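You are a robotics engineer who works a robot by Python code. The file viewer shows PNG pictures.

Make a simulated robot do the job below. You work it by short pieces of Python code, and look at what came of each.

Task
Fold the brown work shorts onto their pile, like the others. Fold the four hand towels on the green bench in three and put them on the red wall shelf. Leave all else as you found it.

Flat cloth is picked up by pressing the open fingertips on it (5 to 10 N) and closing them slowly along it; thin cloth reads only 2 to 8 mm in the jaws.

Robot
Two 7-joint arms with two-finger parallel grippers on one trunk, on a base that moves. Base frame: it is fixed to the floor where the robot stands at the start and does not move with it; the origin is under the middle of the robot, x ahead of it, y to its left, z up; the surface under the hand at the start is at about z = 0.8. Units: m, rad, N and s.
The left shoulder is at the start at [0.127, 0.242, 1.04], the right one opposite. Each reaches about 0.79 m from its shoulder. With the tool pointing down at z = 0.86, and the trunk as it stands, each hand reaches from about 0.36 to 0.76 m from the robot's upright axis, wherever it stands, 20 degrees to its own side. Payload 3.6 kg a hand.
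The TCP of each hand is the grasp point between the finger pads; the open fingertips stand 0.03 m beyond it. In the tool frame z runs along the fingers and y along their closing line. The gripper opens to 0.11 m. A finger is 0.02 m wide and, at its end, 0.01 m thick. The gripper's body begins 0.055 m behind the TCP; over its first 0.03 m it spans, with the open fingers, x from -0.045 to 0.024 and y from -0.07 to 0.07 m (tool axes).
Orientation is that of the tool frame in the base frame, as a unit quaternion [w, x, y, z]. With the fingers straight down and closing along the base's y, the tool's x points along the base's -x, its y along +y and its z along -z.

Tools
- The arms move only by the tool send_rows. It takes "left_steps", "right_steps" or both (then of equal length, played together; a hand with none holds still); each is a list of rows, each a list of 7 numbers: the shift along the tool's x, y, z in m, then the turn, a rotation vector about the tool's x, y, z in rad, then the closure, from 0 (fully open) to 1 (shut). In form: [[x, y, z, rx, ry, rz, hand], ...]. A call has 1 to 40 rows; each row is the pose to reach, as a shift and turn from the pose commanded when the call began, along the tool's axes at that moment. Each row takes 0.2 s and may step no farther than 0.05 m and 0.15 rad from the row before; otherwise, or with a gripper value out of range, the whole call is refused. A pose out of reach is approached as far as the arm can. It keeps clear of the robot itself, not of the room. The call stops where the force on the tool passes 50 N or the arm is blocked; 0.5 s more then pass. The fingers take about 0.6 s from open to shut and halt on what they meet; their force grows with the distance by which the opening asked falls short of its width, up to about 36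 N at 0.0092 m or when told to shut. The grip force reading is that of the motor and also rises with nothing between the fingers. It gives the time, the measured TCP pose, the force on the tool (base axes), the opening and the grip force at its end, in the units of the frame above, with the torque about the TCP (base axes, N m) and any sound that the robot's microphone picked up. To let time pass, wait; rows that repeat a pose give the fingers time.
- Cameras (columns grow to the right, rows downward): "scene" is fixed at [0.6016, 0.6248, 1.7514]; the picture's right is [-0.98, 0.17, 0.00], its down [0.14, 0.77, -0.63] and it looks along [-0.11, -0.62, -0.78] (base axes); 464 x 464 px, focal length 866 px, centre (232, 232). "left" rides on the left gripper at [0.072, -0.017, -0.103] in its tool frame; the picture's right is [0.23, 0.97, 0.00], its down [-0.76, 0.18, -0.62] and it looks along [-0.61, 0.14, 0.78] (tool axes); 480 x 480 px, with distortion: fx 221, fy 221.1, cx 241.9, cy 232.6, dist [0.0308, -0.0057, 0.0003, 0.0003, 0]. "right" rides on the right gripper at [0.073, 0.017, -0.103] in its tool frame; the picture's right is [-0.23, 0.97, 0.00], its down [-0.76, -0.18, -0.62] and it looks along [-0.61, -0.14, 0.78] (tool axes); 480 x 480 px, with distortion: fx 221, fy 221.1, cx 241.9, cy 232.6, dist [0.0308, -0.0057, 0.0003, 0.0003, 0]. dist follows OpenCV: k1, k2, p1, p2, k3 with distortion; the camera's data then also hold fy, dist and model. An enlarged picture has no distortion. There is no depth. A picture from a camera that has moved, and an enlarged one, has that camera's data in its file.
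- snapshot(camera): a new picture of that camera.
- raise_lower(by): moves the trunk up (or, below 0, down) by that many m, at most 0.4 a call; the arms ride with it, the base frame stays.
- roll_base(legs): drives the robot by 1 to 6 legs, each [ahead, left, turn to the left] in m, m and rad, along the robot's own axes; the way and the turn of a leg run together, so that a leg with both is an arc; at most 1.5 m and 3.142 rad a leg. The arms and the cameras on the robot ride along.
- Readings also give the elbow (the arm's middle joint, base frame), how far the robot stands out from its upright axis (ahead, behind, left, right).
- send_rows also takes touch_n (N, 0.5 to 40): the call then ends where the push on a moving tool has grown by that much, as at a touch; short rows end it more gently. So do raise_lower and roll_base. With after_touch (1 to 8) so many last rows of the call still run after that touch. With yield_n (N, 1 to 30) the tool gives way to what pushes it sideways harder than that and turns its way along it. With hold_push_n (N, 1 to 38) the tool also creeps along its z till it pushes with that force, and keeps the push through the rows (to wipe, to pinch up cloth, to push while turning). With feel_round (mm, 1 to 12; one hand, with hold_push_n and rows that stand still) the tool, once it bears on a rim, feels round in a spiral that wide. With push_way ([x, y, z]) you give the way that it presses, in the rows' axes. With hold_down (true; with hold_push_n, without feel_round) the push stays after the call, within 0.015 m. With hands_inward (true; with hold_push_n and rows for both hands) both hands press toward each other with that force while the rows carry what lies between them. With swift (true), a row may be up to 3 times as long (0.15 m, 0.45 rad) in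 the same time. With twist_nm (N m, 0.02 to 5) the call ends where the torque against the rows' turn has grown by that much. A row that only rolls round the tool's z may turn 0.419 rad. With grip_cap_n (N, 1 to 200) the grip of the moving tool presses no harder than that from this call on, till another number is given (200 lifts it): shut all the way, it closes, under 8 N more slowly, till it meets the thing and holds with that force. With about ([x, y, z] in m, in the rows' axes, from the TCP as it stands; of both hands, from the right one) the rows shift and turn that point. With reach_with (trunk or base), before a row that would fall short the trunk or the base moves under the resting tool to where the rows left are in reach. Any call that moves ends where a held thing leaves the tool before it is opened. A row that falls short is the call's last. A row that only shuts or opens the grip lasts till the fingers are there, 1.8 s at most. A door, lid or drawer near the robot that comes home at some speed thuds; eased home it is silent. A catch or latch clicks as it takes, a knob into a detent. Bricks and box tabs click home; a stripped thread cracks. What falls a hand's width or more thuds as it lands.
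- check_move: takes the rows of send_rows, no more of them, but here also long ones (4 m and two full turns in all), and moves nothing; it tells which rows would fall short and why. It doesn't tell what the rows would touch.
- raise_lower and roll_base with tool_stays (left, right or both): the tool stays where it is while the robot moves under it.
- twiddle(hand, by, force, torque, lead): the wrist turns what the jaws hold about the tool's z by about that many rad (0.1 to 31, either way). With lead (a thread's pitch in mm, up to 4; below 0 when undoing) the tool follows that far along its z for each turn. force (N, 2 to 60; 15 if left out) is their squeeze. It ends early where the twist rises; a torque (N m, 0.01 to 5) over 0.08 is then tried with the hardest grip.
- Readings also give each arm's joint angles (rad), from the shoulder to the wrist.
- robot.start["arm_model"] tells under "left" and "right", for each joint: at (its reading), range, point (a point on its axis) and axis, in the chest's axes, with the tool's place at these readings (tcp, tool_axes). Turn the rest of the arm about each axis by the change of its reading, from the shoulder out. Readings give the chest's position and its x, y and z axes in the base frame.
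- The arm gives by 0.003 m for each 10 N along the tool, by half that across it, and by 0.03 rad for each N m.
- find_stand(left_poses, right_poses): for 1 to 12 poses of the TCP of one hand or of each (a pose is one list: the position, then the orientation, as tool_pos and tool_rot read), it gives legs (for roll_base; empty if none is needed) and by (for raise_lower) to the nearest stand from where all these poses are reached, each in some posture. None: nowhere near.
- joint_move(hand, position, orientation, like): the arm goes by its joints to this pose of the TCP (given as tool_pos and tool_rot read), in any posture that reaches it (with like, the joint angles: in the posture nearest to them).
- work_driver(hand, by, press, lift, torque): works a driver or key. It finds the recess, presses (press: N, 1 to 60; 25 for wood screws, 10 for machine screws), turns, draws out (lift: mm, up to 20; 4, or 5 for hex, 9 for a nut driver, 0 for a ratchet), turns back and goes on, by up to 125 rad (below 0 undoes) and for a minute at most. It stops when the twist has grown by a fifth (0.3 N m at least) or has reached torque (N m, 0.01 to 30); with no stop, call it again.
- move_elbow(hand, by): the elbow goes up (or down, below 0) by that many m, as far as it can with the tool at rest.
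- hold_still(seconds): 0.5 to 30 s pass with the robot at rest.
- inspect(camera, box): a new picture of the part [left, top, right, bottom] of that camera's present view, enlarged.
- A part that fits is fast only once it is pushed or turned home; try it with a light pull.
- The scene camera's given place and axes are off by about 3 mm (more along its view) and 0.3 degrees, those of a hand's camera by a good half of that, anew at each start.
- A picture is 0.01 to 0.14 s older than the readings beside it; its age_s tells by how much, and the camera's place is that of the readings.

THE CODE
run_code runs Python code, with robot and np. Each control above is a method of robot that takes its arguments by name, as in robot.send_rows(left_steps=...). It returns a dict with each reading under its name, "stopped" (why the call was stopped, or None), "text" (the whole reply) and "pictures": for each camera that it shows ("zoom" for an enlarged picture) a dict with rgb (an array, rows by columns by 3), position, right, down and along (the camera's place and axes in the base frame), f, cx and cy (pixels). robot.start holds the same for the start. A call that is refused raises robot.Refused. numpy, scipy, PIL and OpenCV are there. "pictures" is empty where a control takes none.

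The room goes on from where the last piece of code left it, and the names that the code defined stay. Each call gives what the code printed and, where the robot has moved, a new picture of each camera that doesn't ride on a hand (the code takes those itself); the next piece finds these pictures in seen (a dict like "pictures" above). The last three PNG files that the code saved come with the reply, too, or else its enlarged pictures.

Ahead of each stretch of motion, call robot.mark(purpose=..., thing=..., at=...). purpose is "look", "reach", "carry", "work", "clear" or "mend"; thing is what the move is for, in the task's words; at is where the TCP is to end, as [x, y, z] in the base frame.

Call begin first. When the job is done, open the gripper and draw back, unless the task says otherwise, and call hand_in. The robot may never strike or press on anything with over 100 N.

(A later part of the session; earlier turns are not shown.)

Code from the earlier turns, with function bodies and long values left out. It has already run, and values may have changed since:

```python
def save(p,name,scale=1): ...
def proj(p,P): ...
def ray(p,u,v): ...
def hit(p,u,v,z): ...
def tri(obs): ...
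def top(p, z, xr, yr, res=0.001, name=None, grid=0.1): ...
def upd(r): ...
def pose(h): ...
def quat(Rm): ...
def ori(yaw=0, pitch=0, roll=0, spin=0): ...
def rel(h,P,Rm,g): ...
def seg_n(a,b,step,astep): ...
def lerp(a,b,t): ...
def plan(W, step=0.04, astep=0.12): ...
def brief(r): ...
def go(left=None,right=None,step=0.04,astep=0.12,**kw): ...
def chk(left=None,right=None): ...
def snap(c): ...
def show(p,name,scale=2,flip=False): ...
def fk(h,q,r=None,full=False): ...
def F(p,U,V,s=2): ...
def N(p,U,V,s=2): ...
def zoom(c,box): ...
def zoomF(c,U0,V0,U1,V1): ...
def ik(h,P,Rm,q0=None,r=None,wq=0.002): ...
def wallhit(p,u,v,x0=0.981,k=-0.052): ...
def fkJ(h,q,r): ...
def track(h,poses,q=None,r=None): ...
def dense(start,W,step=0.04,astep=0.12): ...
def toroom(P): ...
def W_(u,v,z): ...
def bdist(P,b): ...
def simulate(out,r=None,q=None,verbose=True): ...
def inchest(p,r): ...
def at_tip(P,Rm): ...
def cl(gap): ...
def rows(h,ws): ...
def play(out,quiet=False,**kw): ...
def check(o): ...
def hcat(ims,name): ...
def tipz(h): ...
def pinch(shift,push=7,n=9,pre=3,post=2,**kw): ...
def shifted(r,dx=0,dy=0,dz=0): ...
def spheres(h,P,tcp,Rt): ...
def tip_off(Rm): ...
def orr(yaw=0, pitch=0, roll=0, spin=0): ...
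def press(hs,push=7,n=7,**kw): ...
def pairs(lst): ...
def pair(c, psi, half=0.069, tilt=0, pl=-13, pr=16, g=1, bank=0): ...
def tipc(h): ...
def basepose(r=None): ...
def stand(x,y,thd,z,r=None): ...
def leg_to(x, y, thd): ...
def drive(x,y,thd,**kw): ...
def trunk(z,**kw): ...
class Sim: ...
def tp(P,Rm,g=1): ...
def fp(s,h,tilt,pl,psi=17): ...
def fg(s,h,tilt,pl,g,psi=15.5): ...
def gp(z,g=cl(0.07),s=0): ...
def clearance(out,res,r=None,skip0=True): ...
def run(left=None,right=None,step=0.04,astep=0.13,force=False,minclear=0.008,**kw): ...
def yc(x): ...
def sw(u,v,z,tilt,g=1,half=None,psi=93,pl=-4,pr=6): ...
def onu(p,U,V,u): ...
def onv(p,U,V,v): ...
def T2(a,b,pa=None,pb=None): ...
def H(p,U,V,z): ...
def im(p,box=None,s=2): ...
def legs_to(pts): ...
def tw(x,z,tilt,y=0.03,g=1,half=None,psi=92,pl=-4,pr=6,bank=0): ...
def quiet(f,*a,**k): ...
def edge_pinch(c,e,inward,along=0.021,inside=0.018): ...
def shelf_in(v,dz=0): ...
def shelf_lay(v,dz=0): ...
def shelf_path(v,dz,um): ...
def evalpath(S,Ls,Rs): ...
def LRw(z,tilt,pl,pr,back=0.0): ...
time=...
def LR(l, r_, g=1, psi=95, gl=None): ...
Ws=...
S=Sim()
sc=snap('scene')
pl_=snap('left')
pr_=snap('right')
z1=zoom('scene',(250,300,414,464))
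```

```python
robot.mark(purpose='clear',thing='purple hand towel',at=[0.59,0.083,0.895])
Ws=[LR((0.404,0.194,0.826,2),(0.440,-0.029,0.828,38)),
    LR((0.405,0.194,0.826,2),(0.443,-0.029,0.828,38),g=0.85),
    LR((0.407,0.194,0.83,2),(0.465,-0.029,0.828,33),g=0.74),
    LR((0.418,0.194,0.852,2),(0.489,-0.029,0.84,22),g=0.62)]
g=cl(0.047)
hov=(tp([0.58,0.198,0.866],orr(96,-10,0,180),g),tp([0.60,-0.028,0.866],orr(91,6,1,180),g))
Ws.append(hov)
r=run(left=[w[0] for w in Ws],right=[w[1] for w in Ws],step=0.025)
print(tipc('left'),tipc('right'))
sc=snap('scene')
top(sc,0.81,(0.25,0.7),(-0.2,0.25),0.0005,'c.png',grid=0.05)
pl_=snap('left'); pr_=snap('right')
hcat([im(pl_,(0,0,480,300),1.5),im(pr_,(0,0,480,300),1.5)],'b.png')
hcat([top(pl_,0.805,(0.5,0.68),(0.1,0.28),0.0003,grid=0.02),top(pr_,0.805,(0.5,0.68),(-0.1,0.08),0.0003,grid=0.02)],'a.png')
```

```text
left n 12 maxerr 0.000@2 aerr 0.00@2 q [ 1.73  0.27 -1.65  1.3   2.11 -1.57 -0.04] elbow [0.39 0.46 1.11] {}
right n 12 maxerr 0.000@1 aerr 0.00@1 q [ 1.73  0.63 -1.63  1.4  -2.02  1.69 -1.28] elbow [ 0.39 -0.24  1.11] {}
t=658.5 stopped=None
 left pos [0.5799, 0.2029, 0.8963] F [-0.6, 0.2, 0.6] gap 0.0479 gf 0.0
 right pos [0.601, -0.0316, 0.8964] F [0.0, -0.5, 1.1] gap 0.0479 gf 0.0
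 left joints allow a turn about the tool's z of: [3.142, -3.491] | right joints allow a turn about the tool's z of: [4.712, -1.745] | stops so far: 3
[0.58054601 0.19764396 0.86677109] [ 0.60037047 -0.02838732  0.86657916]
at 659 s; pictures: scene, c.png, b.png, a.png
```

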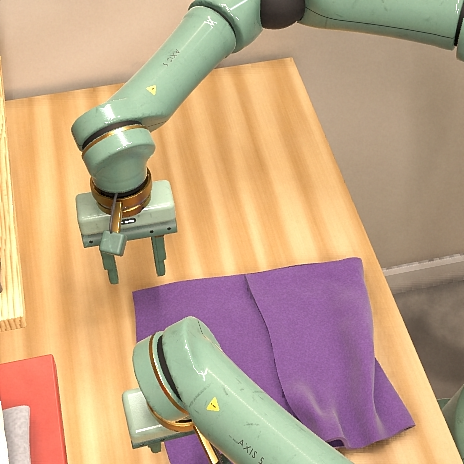

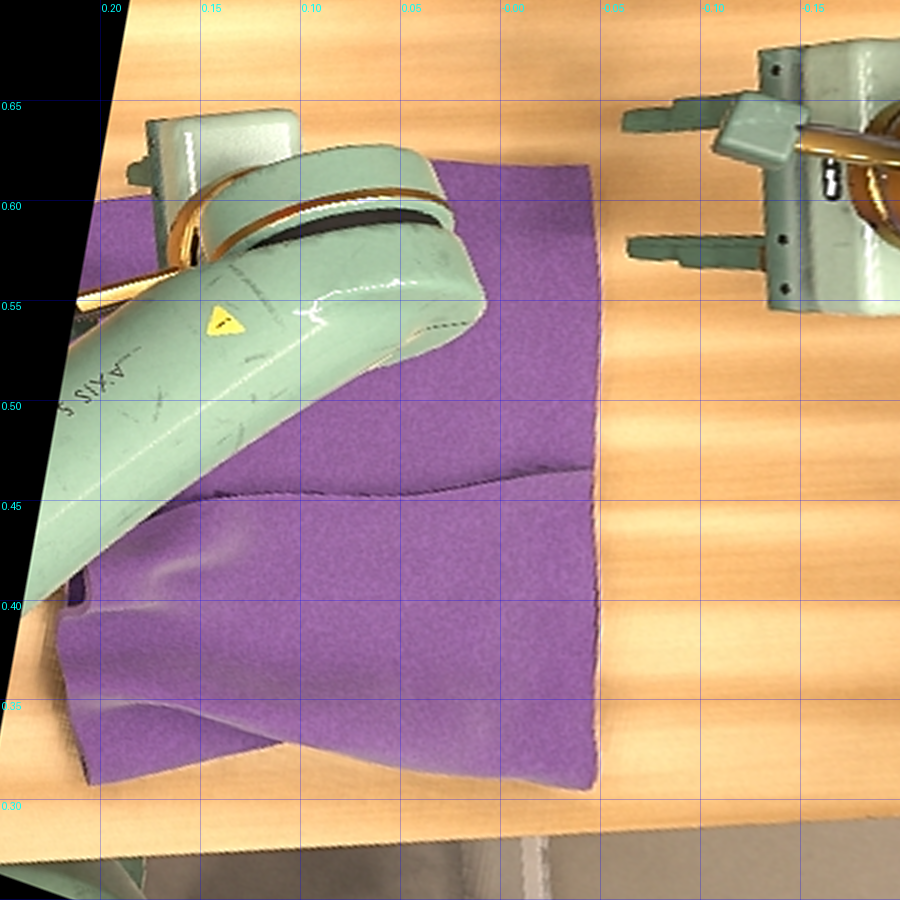

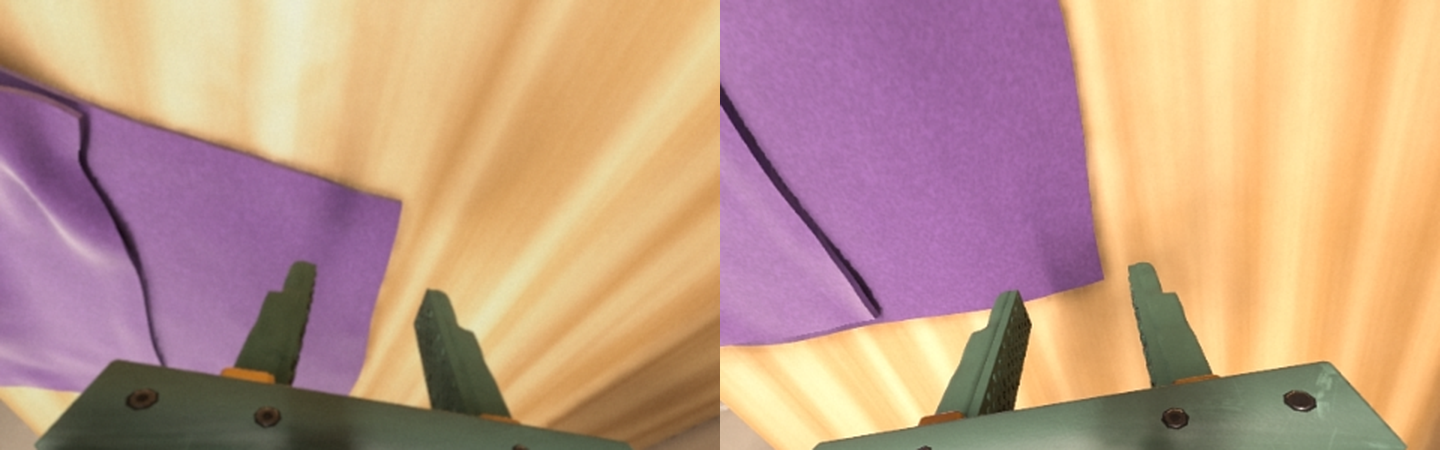

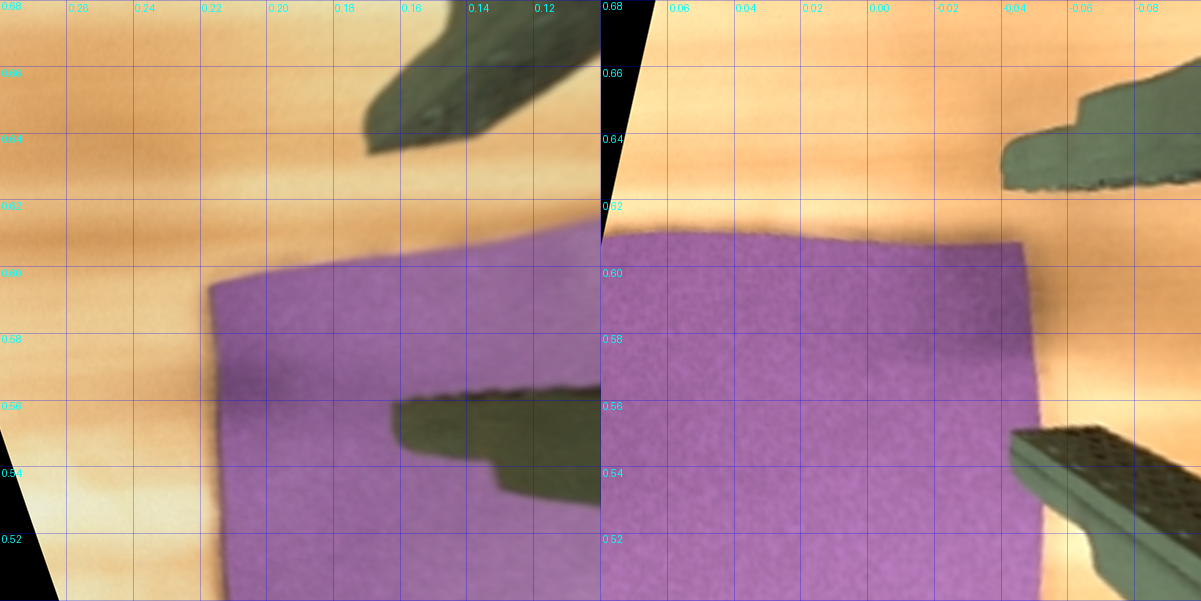

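```python
z1=zoom('scene',(295,334,425,464)); show(z1,'a.png',2)
z2=zoom('left',(0,20,140,160)); show(z2,'b.png',1.6)
```

```text
at 659 s; pictures: a.png, b.png
```

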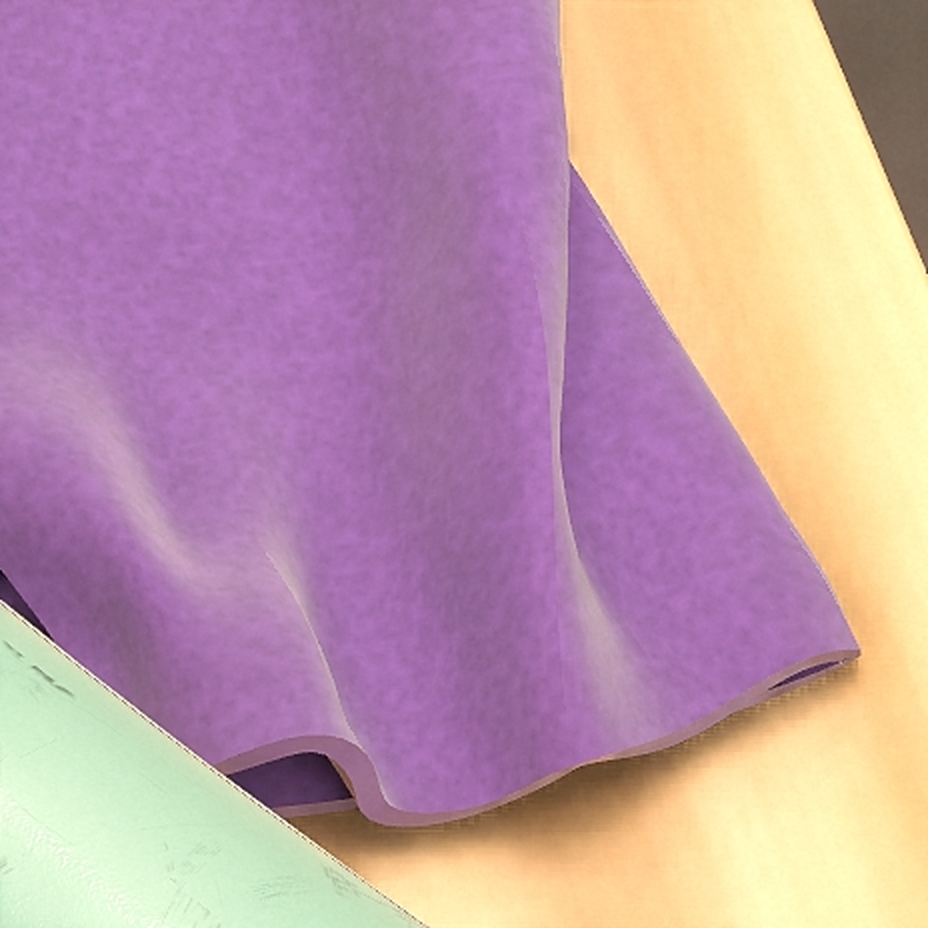

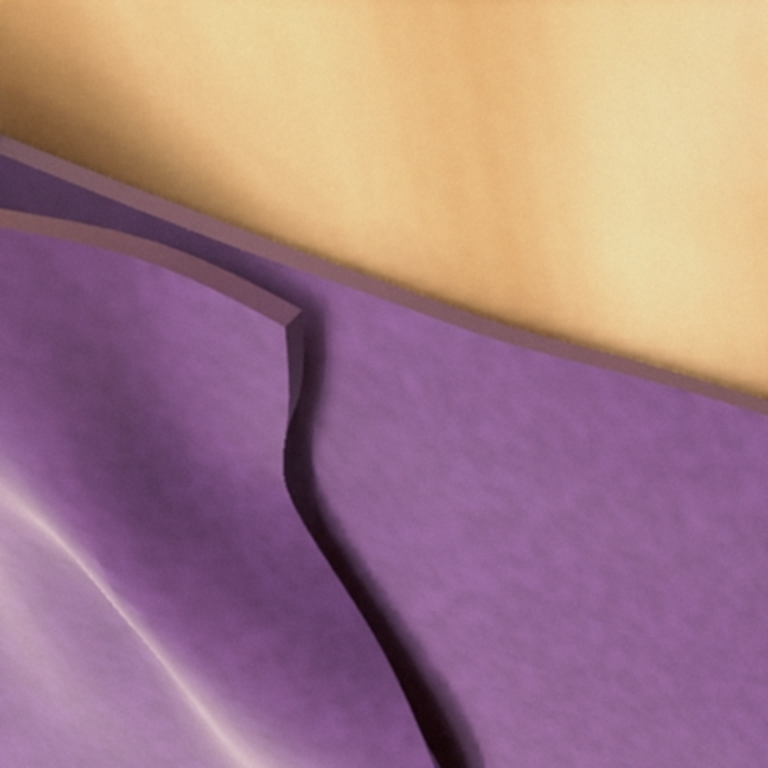

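```python
robot.mark(purpose='mend',thing='purple hand towel',at=[0.596,0.085,0.84])
g=cl(0.035)
c=(tp([0.589,0.1955,0.813],orr(98,-8,3,180),g),tp([0.603,-0.026,0.813],orr(90,6,3,180),g))
m=(tp([0.587,0.196,0.835],orr(98,-8,2,180),g),tp([0.602,-0.027,0.835],orr(90,6,2,180),g))
r=run(left=[m[0],c[0]],right=[m[1],c[1]],step=0.02,quiet=True)
r=press(['left','right'],7,5)
print(tipc('left'),tipc('right'))
pl_=snap('left'); pr_=snap('right')
hcat([im(pl_,(140,100,340,280),3),im(pr_,(140,100,340,280),3)],'a.png')
```

```text
left n 4 maxerr 0.000@3 aerr 0.00@3 q [ 1.64  0.18 -1.67  1.1   2.09 -1.56 -0.11] elbow [0.39 0.43 1.08] {}
right n 4 maxerr 0.000@3 aerr 0.00@3 q [ 1.63  0.57 -1.65  1.3  -2.01  1.62 -1.29] elbow [ 0.39 -0.23  1.09] {}
t=661.4 stopped=None
 left pos [0.5893, 0.1983, 0.8358] F [-0.6, 1.7, 6.5] gap 0.035 gf 0.1
 right pos [0.6035, -0.0282, 0.8367] F [-0.2, -0.4, 2.4] gap 0.035 gf 0.7
 left_mean force: [-0.28, 0.91, 3.17] | right_mean force: [0.13, -0.5, 1.62] | left joints allow a turn about the tool's z of: [2.967, -3.491] | right joints allow a turn about the tool's z of: [4.538, -1.745] | stops so far: 3
[0.58833706 0.19398972 0.80612688] [ 0.60215354 -0.02506193  0.80689497]
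at 661 s; pictures: scene, a.png
```

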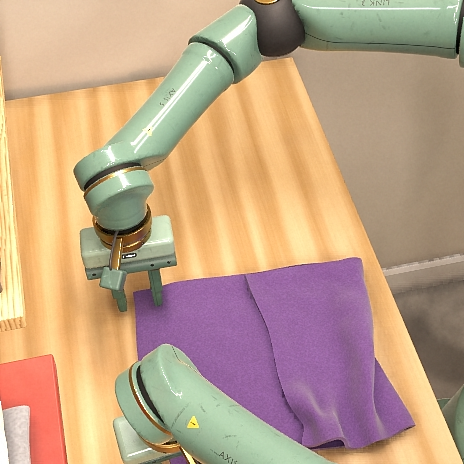

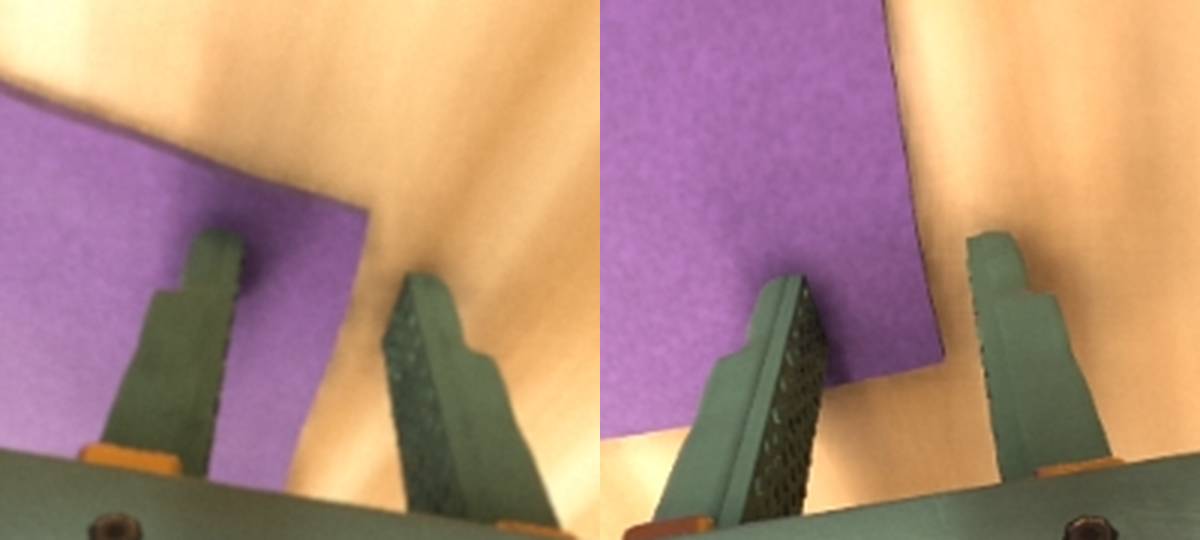

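```python
nl=np.array([np.cos(np.radians(188)),np.sin(np.radians(188)),0]); nr=np.array([-1.,0,0])
r=pinch({'left':0.011*nl,'right':0.011*nr},push=7,pre=2,n=7)
print(tipc('left'),tipc('right'))
pl_=snap('left'); pr_=snap('right')
hcat([im(pl_,(140,100,340,280),3),im(pr_,(140,100,340,280),3)],'a.png')
```

```text
t=663.7 stopped=None
 left pos [0.5787, 0.1964, 0.8361] F [1.3, 0.4, 5.8] gap 0.0054 gf 4.4
 right pos [0.5935, -0.0276, 0.8368] F [1.3, -1.1, 8.5] gap 0.0037 gf 35.9
 left_mean force: [1.4, 0.57, 7.04] | right_mean force: [1.57, 0.08, 6.86] | left joints allow a turn about the tool's z of: [2.967, -3.491] | right joints allow a turn about the tool's z of: [4.538, -1.745] | stops so far: 3
[0.57790569 0.19201852 0.80643231] [ 0.59211056 -0.02458831  0.80698391]
at 664 s; pictures: scene, a.png
```

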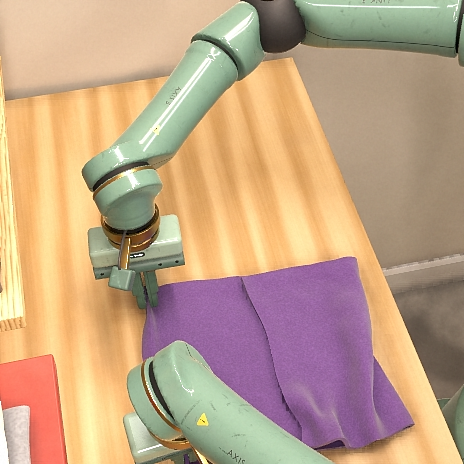

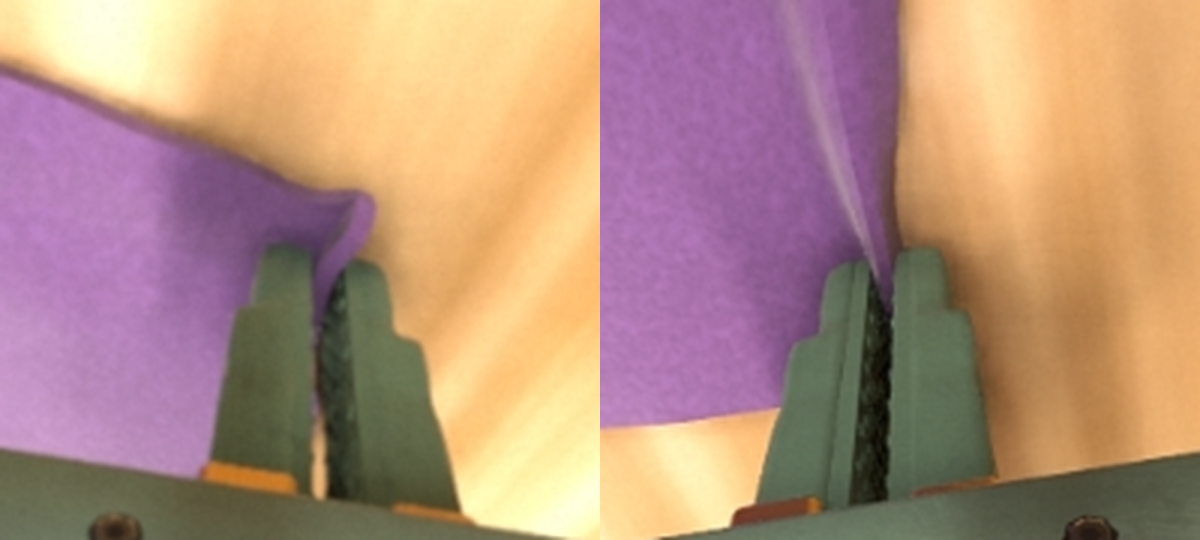

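```python
robot.mark(purpose='mend',thing='purple hand towel',at=[0.64,0.05,1.3])
HALF=0.108
Ws=[tw(0.58,0.83,-2,y=0.084,psi=93.5,pl=-7),tw(0.555,0.93,-16,y=0.08,psi=93),tw(0.55,1.10,-27,y=0.07,psi=92),tw(0.585,1.25,-35,y=0.058,psi=91),tw(0.63,1.29,-40,y=0.05,psi=90),tw(0.66,1.282,-42,y=0.048,psi=90)]
r=run(left=[w[0] for w in Ws],right=[w[1] for w in Ws],step=0.025)
print(tipc('left'),tipc('right'))
sc=snap('scene'); show(sc,'b.png',2)
pl_=snap('left'); pr_=snap('right')
hcat([im(pl_,(0,0,300,300),2),im(pr_,(0,0,300,300),2)],'a.png')
top(sc,0.825,(0.5,0.75),(-0.2,0.25),0.0005,'c.png',grid=0.05)
```

```text
left n 25 maxerr 0.000@22 aerr 0.00@0 q [ 2.37 -0.03 -1.44  0.82  2.02 -1.81 -0.2 ] elbow [0.34 0.36 1.31] {}
right n 25 maxerr 0.000@0 aerr 0.00@0 q [ 2.39  0.63 -1.49  1.3  -2.19  1.84 -1.45] elbow [ 0.34 -0.25  1.29] {}
t=669.3 stopped=None
 left pos [0.6427, 0.1585, 1.3001] F [-0.4, -1.2, 0.2] gap 0.0024 gf 35.9
 right pos [0.6393, -0.0649, 1.301] F [0.0, -0.2, 0.7] gap 0.0037 gf 36.2
 left joints allow a turn about the tool's z of: [2.793, -3.491] | right joints allow a turn about the tool's z of: [4.712, -1.571] | stops so far: 3
[0.66257689 0.15637141 1.27773087] [ 0.65932839 -0.06181579  1.27887872]
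at 671 s; pictures: scene, b.png, a.png, c.png
```

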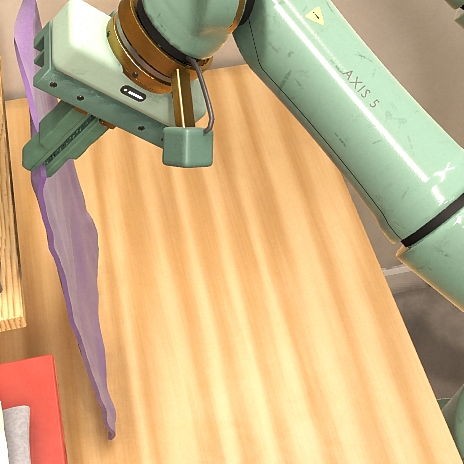

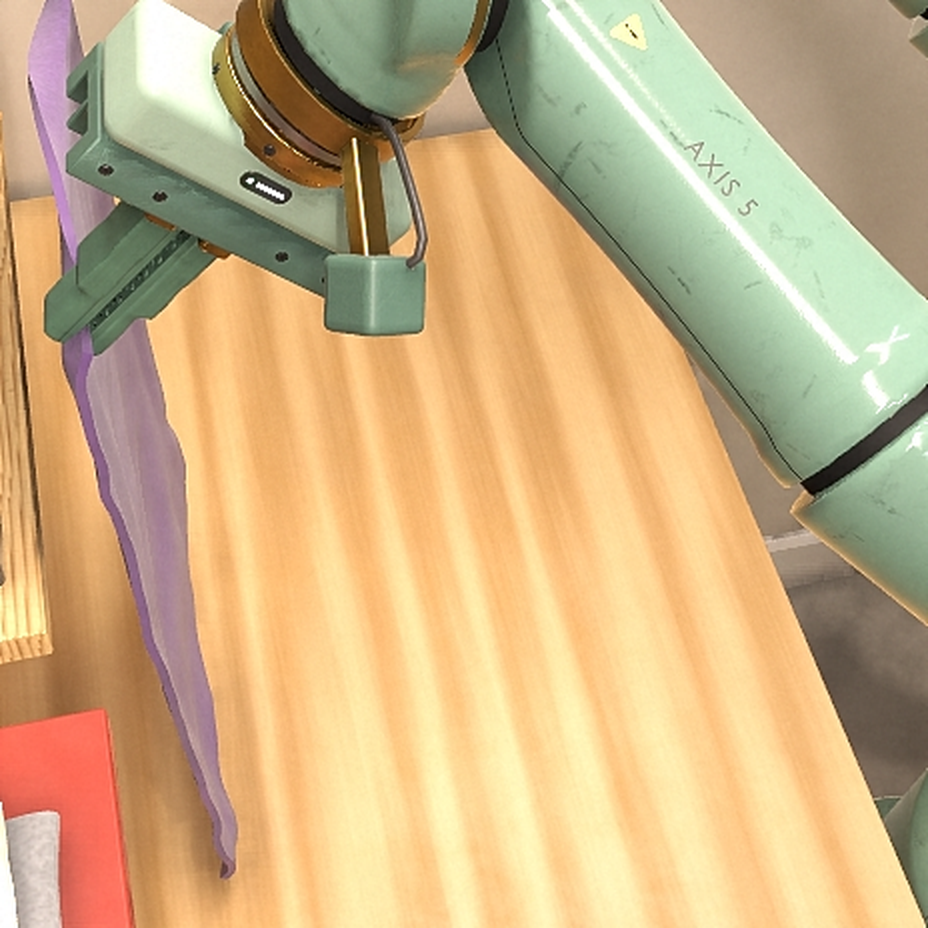

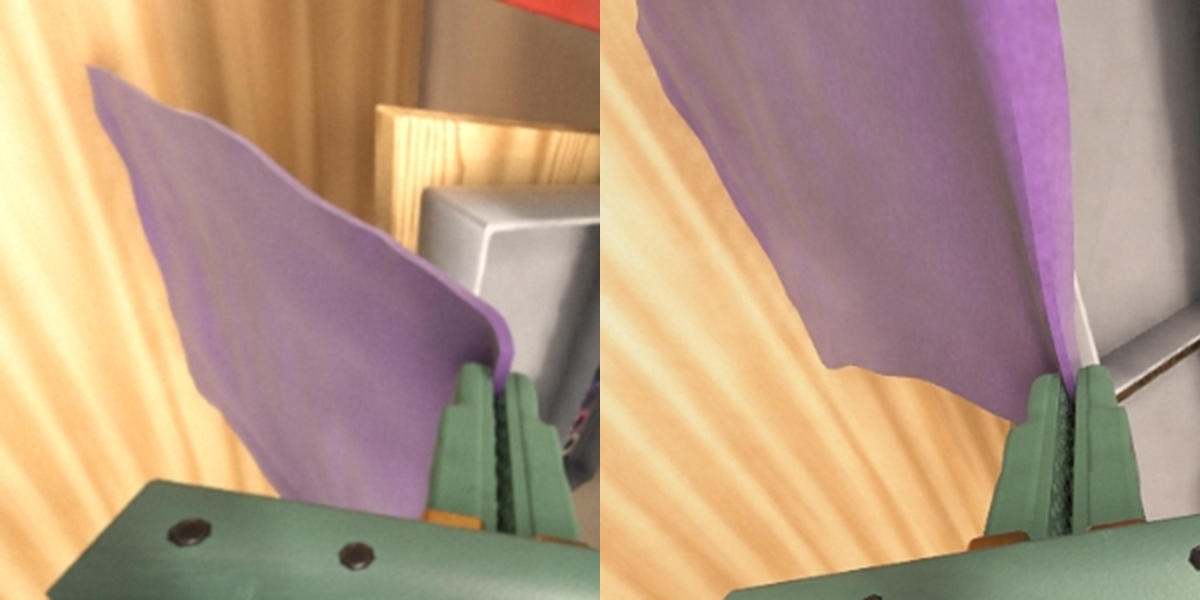

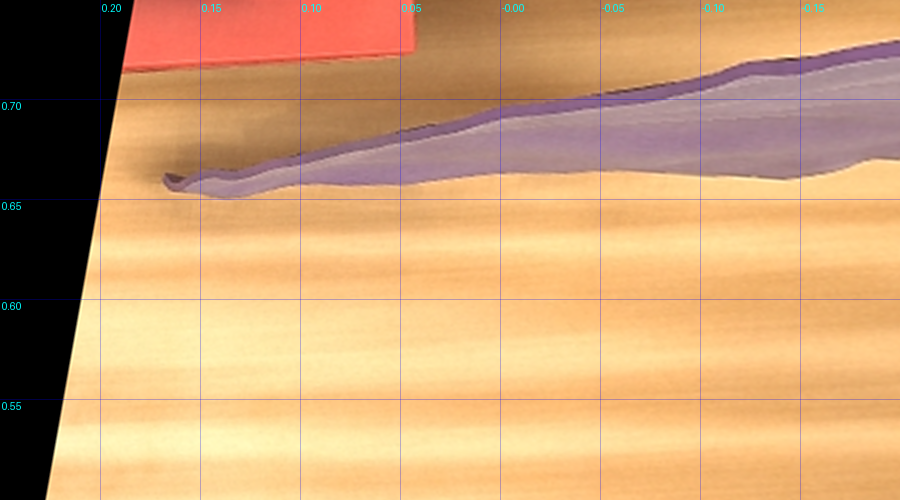

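```python
print(tri([N(pl_,88,66),N(sc,226,877)]))
print(tri([N(pl_,198,388),N(pr_,228,368),N(sc,185,467)]))
print(tri([N(pl_,198,388),N(pr_,228,368)]))
z1=zoom('scene',(80,390,150,460)); z2=zoom('right',(200,130,290,220)); hcat([im(z1,None,1.3),im(z2,None,1.3)],'a.png')
```

```text
(array([0.6572465, 0.1506605, 0.7869182]), array([0.0058, 0.0058]))
(array([ 0.65226058, -0.09994748,  0.87547481]), array([0.0043, 0.0092, 0.0057]))
(array([ 0.64818183, -0.09697938,  0.88422778]), array([0.0063, 0.0063]))
at 672 s; pictures: a.png
```

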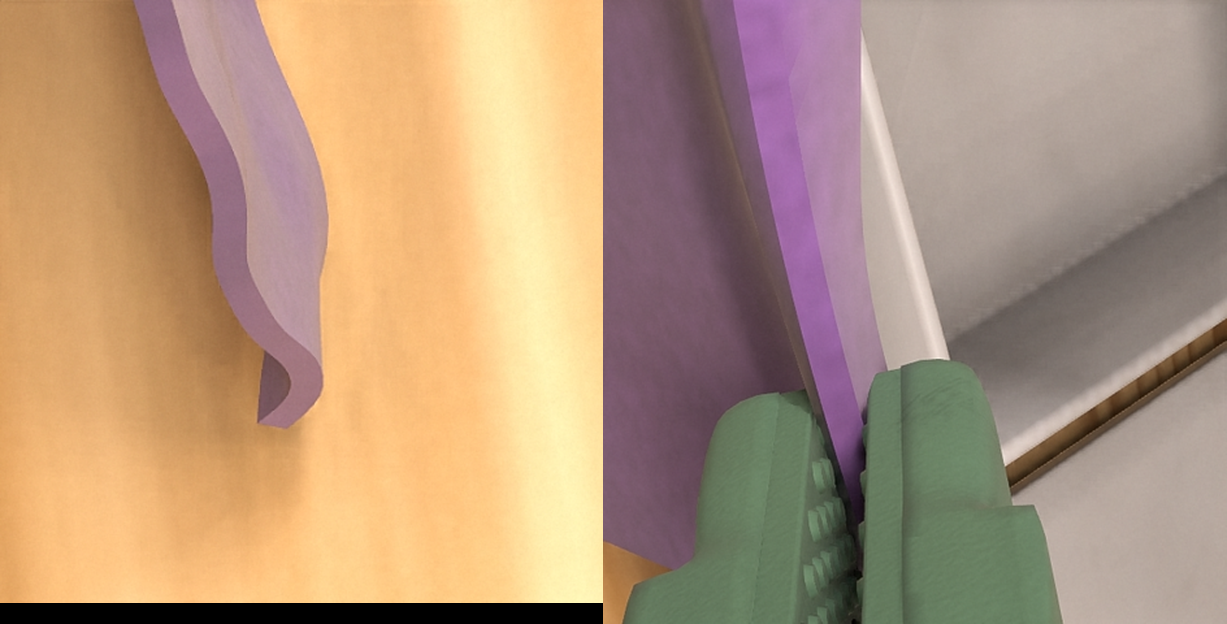

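```python
time.sleep(2.5)
sc=snap('scene'); pl_=snap('left'); pr_=snap('right'); show(sc,'b.png',2)
hcat([im(pl_,(0,0,300,300),2),im(pr_,(0,0,300,300),2)],'a.png')
```

```text
at 672 s; pictures: b.png, a.png
```

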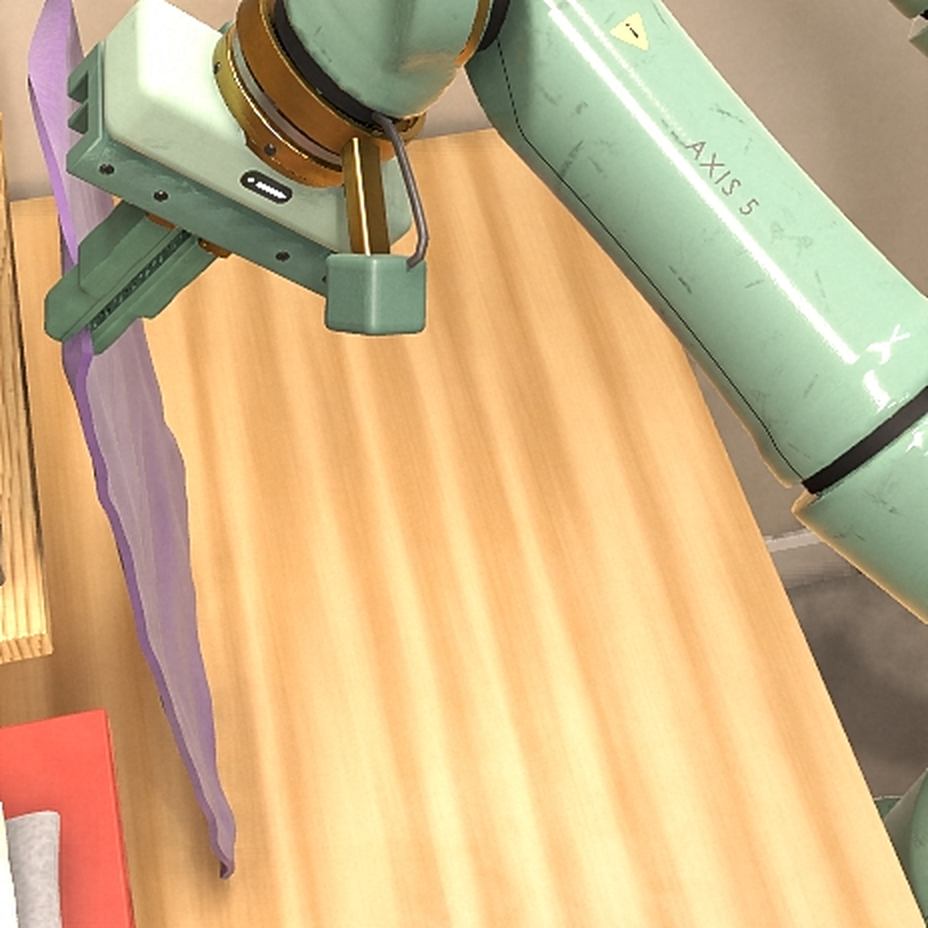

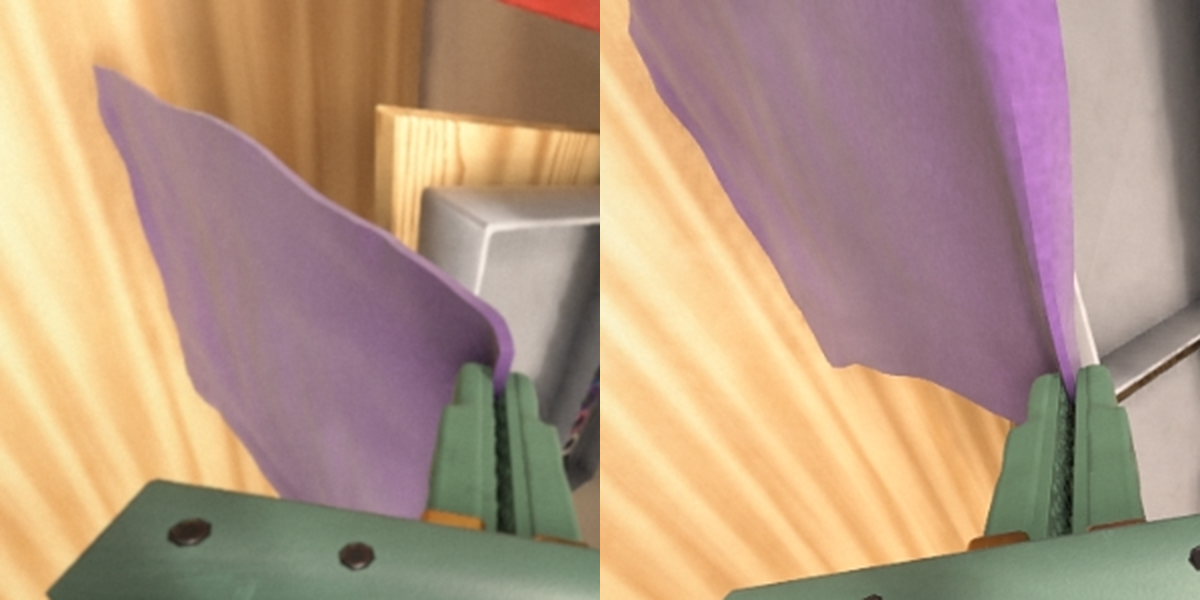

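```python
print(tri([N(pl_,94,65),N(sc,224,876)]))
print(tri([N(pl_,197,388),N(pr_,232,366),N(sc,185,467)]))
print(tri([N(pl_,197,388),N(pr_,232,366)]))
print(tri([N(pr_,232,366),N(sc,185,467)]))
for z in (0.81,0.83,0.85,0.87): print(z,H(pl_,94,65,z),H(sc,224,876,z),'|',H(pl_,197,388,z),H(pr_,232,366,z),H(sc,185,467,z))
```

```text
(array([0.65896744, 0.15349695, 0.79497324]), array([0.0047, 0.0047]))
(array([ 0.65331299, -0.09967144,  0.87562558]), array([0.0027, 0.0061, 0.0047]))
(array([ 0.64991219, -0.09711977,  0.88323223]), array([0.0037, 0.0037]))
(array([ 0.65289871, -0.10019779,  0.87180873]), array([0.0052, 0.0052]))
0.81 [0.652, 0.157, 0.81] [0.662, 0.159, 0.81] | [0.667, -0.148, 0.81] [0.656, -0.111, 0.81] [0.662, -0.152, 0.81]
0.83 [0.649, 0.16, 0.83] [0.661, 0.169, 0.83] | [0.663, -0.134, 0.83] [0.653, -0.107, 0.83] [0.661, -0.136, 0.83]
0.85 [0.646, 0.163, 0.85] [0.66, 0.179, 0.85] | [0.66, -0.12, 0.85] [0.651, -0.104, 0.85] [0.659, -0.119, 0.85]
0.87 [0.643, 0.166, 0.87] [0.659, 0.189, 0.87] | [0.656, -0.106, 0.87] [0.648, -0.1, 0.87] [0.658, -0.103, 0.87]
at 672 s; pictures: none, as the robot has not moved
```

```python
za=zoom('left',(20,10,140,230)); zb=zoom('right',(0,0,240,240)); zc=zoom('scene',(40,150,150,260))
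hcat([im(za,None,1.5),im(zb,None,1.5)],'a.png'); show(zc,'b.png',1.5)
print(za['rgb'].shape,zb['rgb'].shape,zc['rgb'].shape)
print(tri([N(pl_,94,65),N(pr_,29,25),N(sc,224,876)]),tri([N(pl_,94,65),N(pr_,29,25)]))
```

```text
(480, 480, 3) (480, 480, 3) (464, 464, 3)
(array([0.65279777, 0.16540969, 0.8279411 ]), array([0.0068, 0.006 , 0.0089])) (array([0.64569992, 0.16262006, 0.84840486]), array([0.0003, 0.0003]))
at 672 s; pictures: a.png, b.png
```

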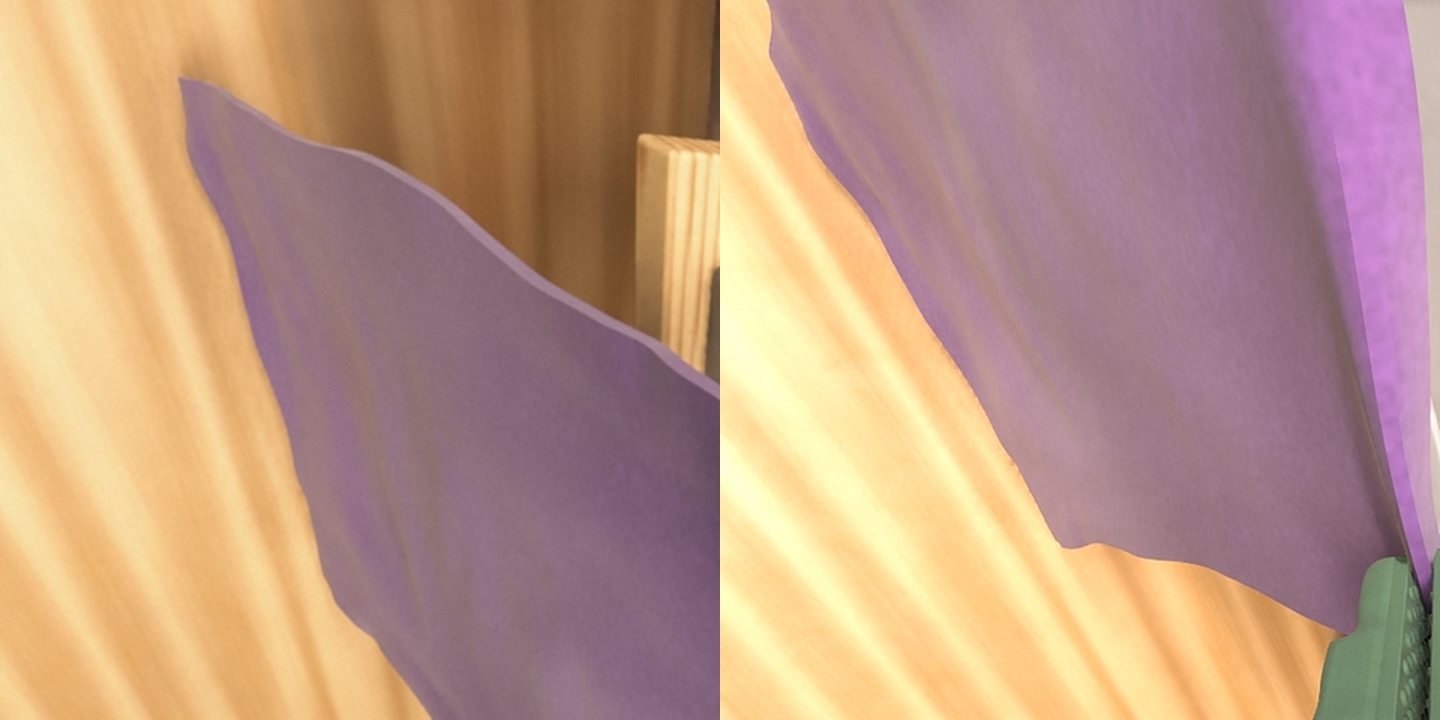

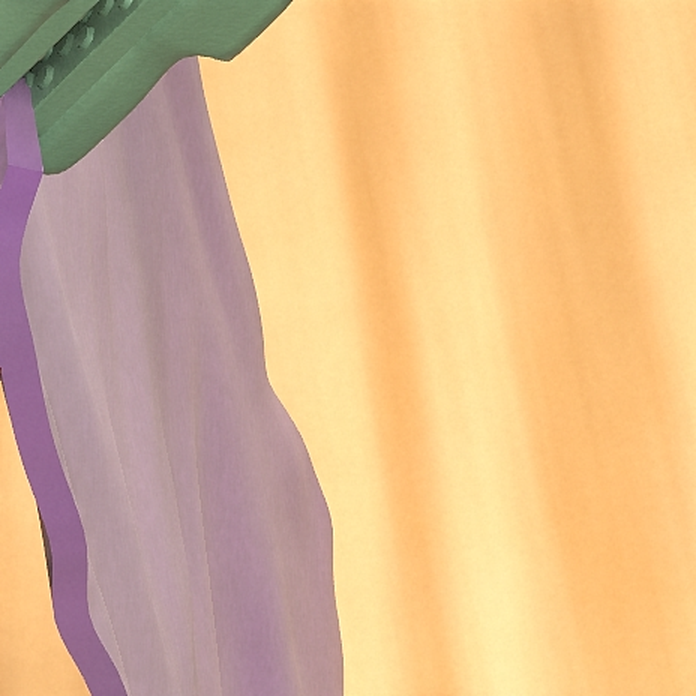

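```python
robot.mark(purpose='work',thing='purple hand towel',at=[0.555,0.04,1.23])
Ws=[tw(0.661,1.252,-42,y=0.048,bank=2,psi=90),tw(0.654,1.235,-41,y=0.047,bank=3,psi=90),tw(0.613,1.221,-36,y=0.044,bank=3,psi=90),tw(0.572,1.2,-29,y=0.04,bank=2.5,psi=90)]
r=run(left=[w[0] for w in Ws],right=[w[1] for w in Ws],step=0.014)
print(tipc('left'),tipc('right'))
sc=snap('scene')
z1=zoom('scene',(40,220,284,464)); show(z1,'a.png',2)
top(sc,0.805,(0.45,0.75),(-0.2,0.25),0.0005,'c.png',grid=0.05)
```

```text
left n 12 maxerr 0.000@8 aerr 0.00@8 q [ 2.37  0.1  -1.51  1.26  2.31 -1.98  0.2 ] elbow [0.34 0.4  1.3 ] {}
right n 12 maxerr 0.000@0 aerr 0.00@5 q [ 2.33  0.86 -1.47  1.71 -2.09  1.96 -1.31] elbow [ 0.31 -0.3   1.25] {}
t=674.9 stopped=None
 left pos [0.5569, 0.1489, 1.2311] F [-0.3, -0.4, 0.1] gap 0.0024 gf 36.1
 right pos [0.5575, -0.0721, 1.2219] F [0.1, -0.7, 0.8] gap 0.0037 gf 36.2
 left joints allow a turn about the tool's z of: [3.665, -3.316] | right joints allow a turn about the tool's z of: [4.712, -1.745] | stops so far: 3
[0.5715557  0.14830194 1.20493031] [ 0.57176225 -0.06756496  1.19589958]
at 676 s; pictures: scene, a.png, c.png
```

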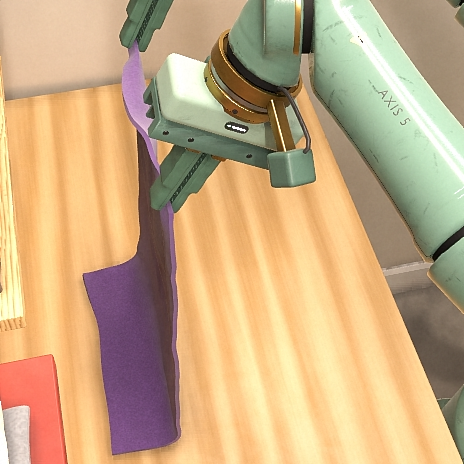

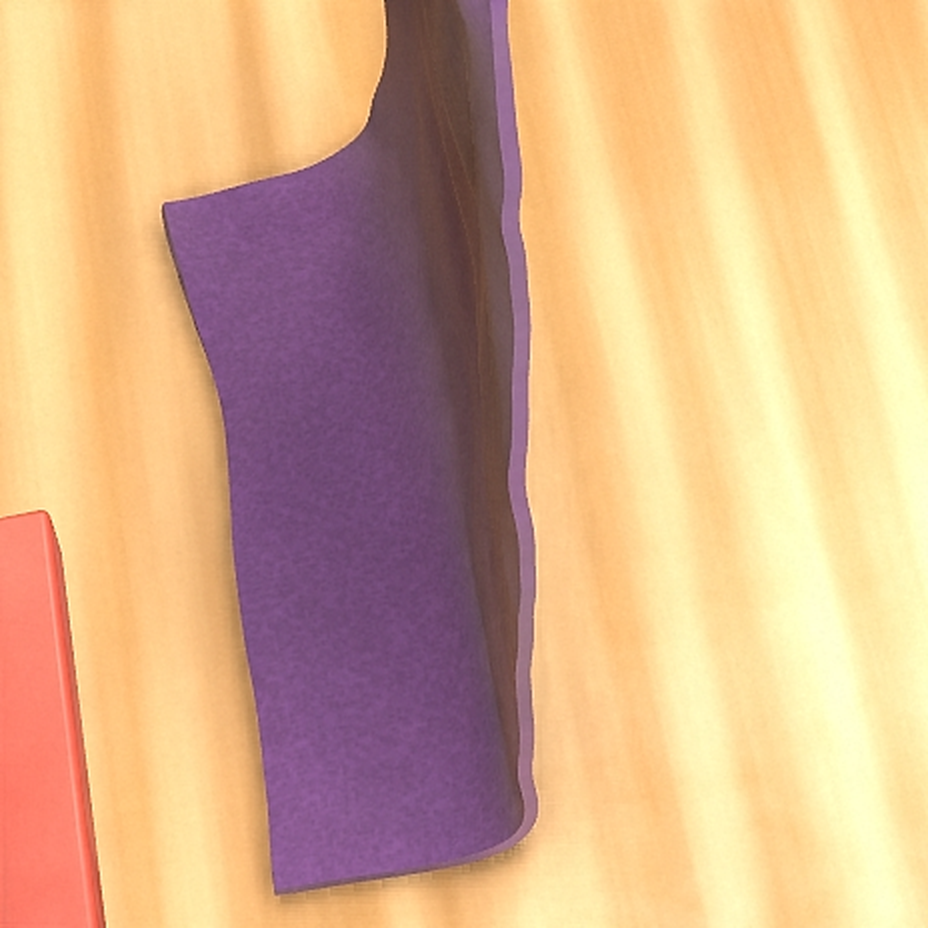

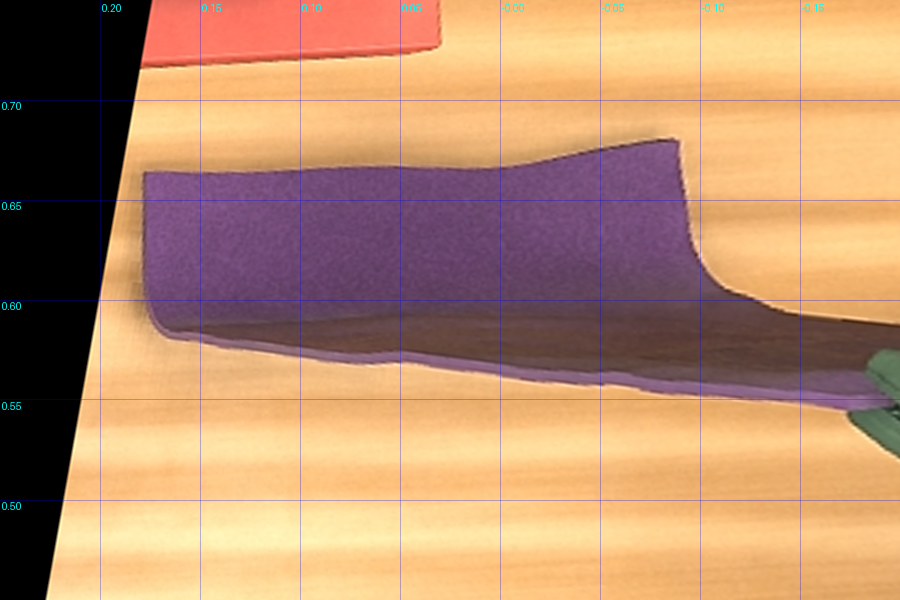

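```python
robot.mark(purpose='work',thing='purple hand towel',at=[0.35,0.04,0.985])
Ws=[tw(0.515,1.185,-23,y=0.041,bank=0.5,psi=90),tw(0.462,1.165,-17,y=0.041,bank=-0.5,psi=90)]
r=run(left=[w[0] for w in Ws],right=[w[1] for w in Ws],step=0.016)
print(tipc('left'),tipc('right'))
sc=snap('scene')
top(sc,0.805,(0.35,0.75),(-0.2,0.25),0.0005,'c.png',grid=0.05)
```

```text
left n 8 maxerr 0.000@0 aerr 0.00@0 q [ 2.43  0.24 -1.54  1.64  2.57 -1.91  0.42] elbow [0.33 0.44 1.32] {}
right n 8 maxerr 0.000@3 aerr 0.00@7 q [ 2.41  0.95 -1.47  1.98 -1.97  2.19 -1.2 ] elbow [ 0.29 -0.33  1.25] {}
t=679.3 stopped=None
 left pos [0.453, 0.1501, 1.1936] F [-0.5, -0.1, 0.3] gap 0.0024 gf 36.0
 right pos [0.4535, -0.07, 1.194] F [-0.1, -0.5, 0.8] gap 0.0037 gf 36.1
 left joints allow a turn about the tool's z of: [4.189, -2.967] | right joints allow a turn about the tool's z of: [4.538, -1.745] | stops so far: 3
[0.46166957 0.14765253 1.16498447] [ 0.46219449 -0.06717256  1.16542708]
at 680 s; pictures: scene, c.png
```

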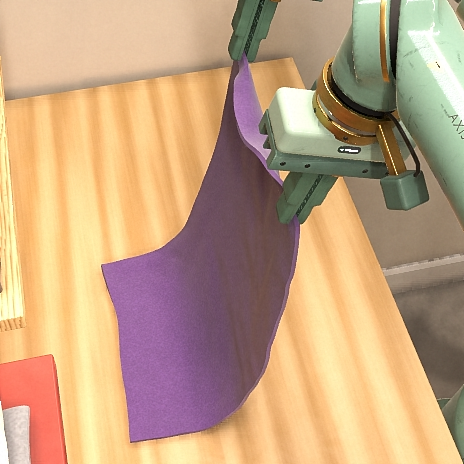

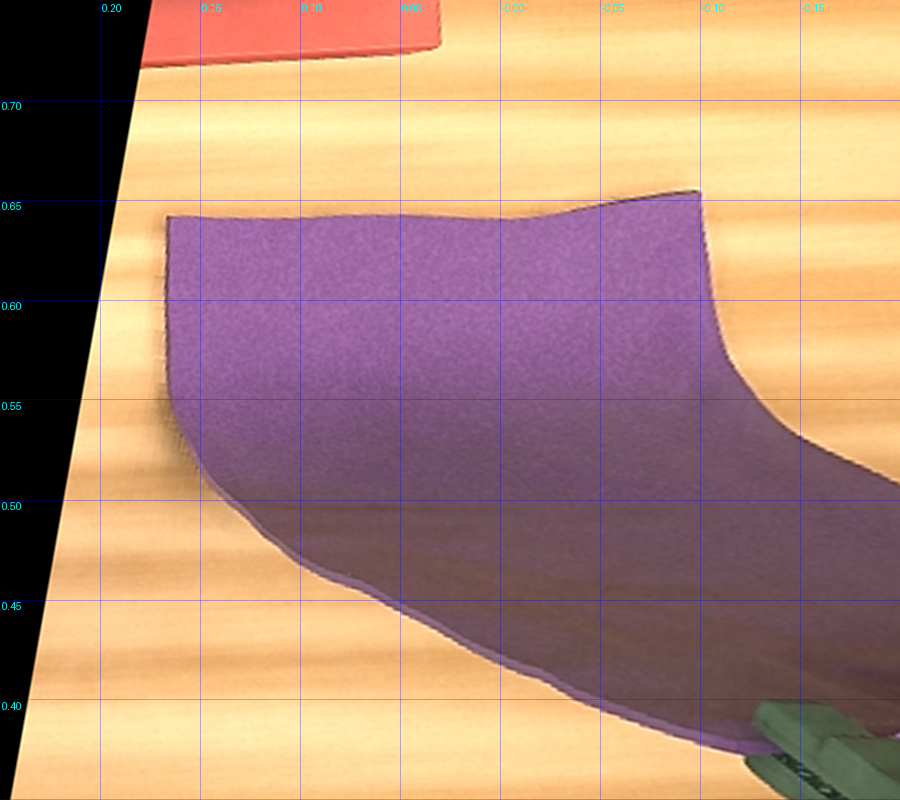

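```python
Ws=[tw(0.44,1.10,-12,y=0.037,psi=90),tw(0.408,1.04,-5,y=0.035,psi=90.5),tw(0.345,0.965,8,y=0.033,psi=91),tw(0.331,0.94,13,y=0.033,psi=91)]
S=Sim(); S.go(left=[w[0] for w in Ws],right=[w[1] for w in Ws])
r=run(left=[w[0] for w in Ws],right=[w[1] for w in Ws],step=0.02)
print(tipc('left'),tipc('right'))
sc=snap('scene')
top(sc,0.805,(0.25,0.7),(-0.2,0.25),0.0005,'c.png',grid=0.05)
pl_=snap('left'); pr_=snap('right')
hcat([im(pl_,None,1.3),im(pr_,None,1.3)],'b.png')
```

```text
left n 8 maxerr 0.000@1 aerr 0.00@6 q [ 2.    0.23 -1.69  2.01  2.43 -1.57  0.57] elbow [0.39 0.44 1.19] {}
right n 8 maxerr 0.000@1 aerr 0.00@1 q [ 1.89  1.17 -1.59  2.4  -1.84  1.9  -0.89] elbow [ 0.28 -0.37  1.14] {}
left n 15 maxerr 0.000@12 aerr 0.00@8 q [ 2.    0.23 -1.69  2.01  2.43 -1.57  0.57] elbow [0.39 0.44 1.19] {}
right n 15 maxerr 0.000@12 aerr 0.00@14 q [ 1.89  1.17 -1.59  2.4  -1.84  1.9  -0.89] elbow [ 0.28 -0.37  1.14] {}
t=683.7 stopped=None
 left pos [0.3347, 0.1427, 0.9692] F [-0.2, 0.5, 0.5] gap 0.0024 gf 36.2
 right pos [0.3404, -0.0765, 0.9695] F [-0.2, -0.7, 1.2] gap 0.0037 gf 35.4
 left joints allow a turn about the tool's z of: [4.538, -3.142] | right joints allow a turn about the tool's z of: [4.363, -2.094] | stops so far: 3
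[0.32794467 0.14054903 0.94004972] [ 0.33349331 -0.07340132  0.94047078]
at 684 s; pictures: scene, c.png, b.png
```

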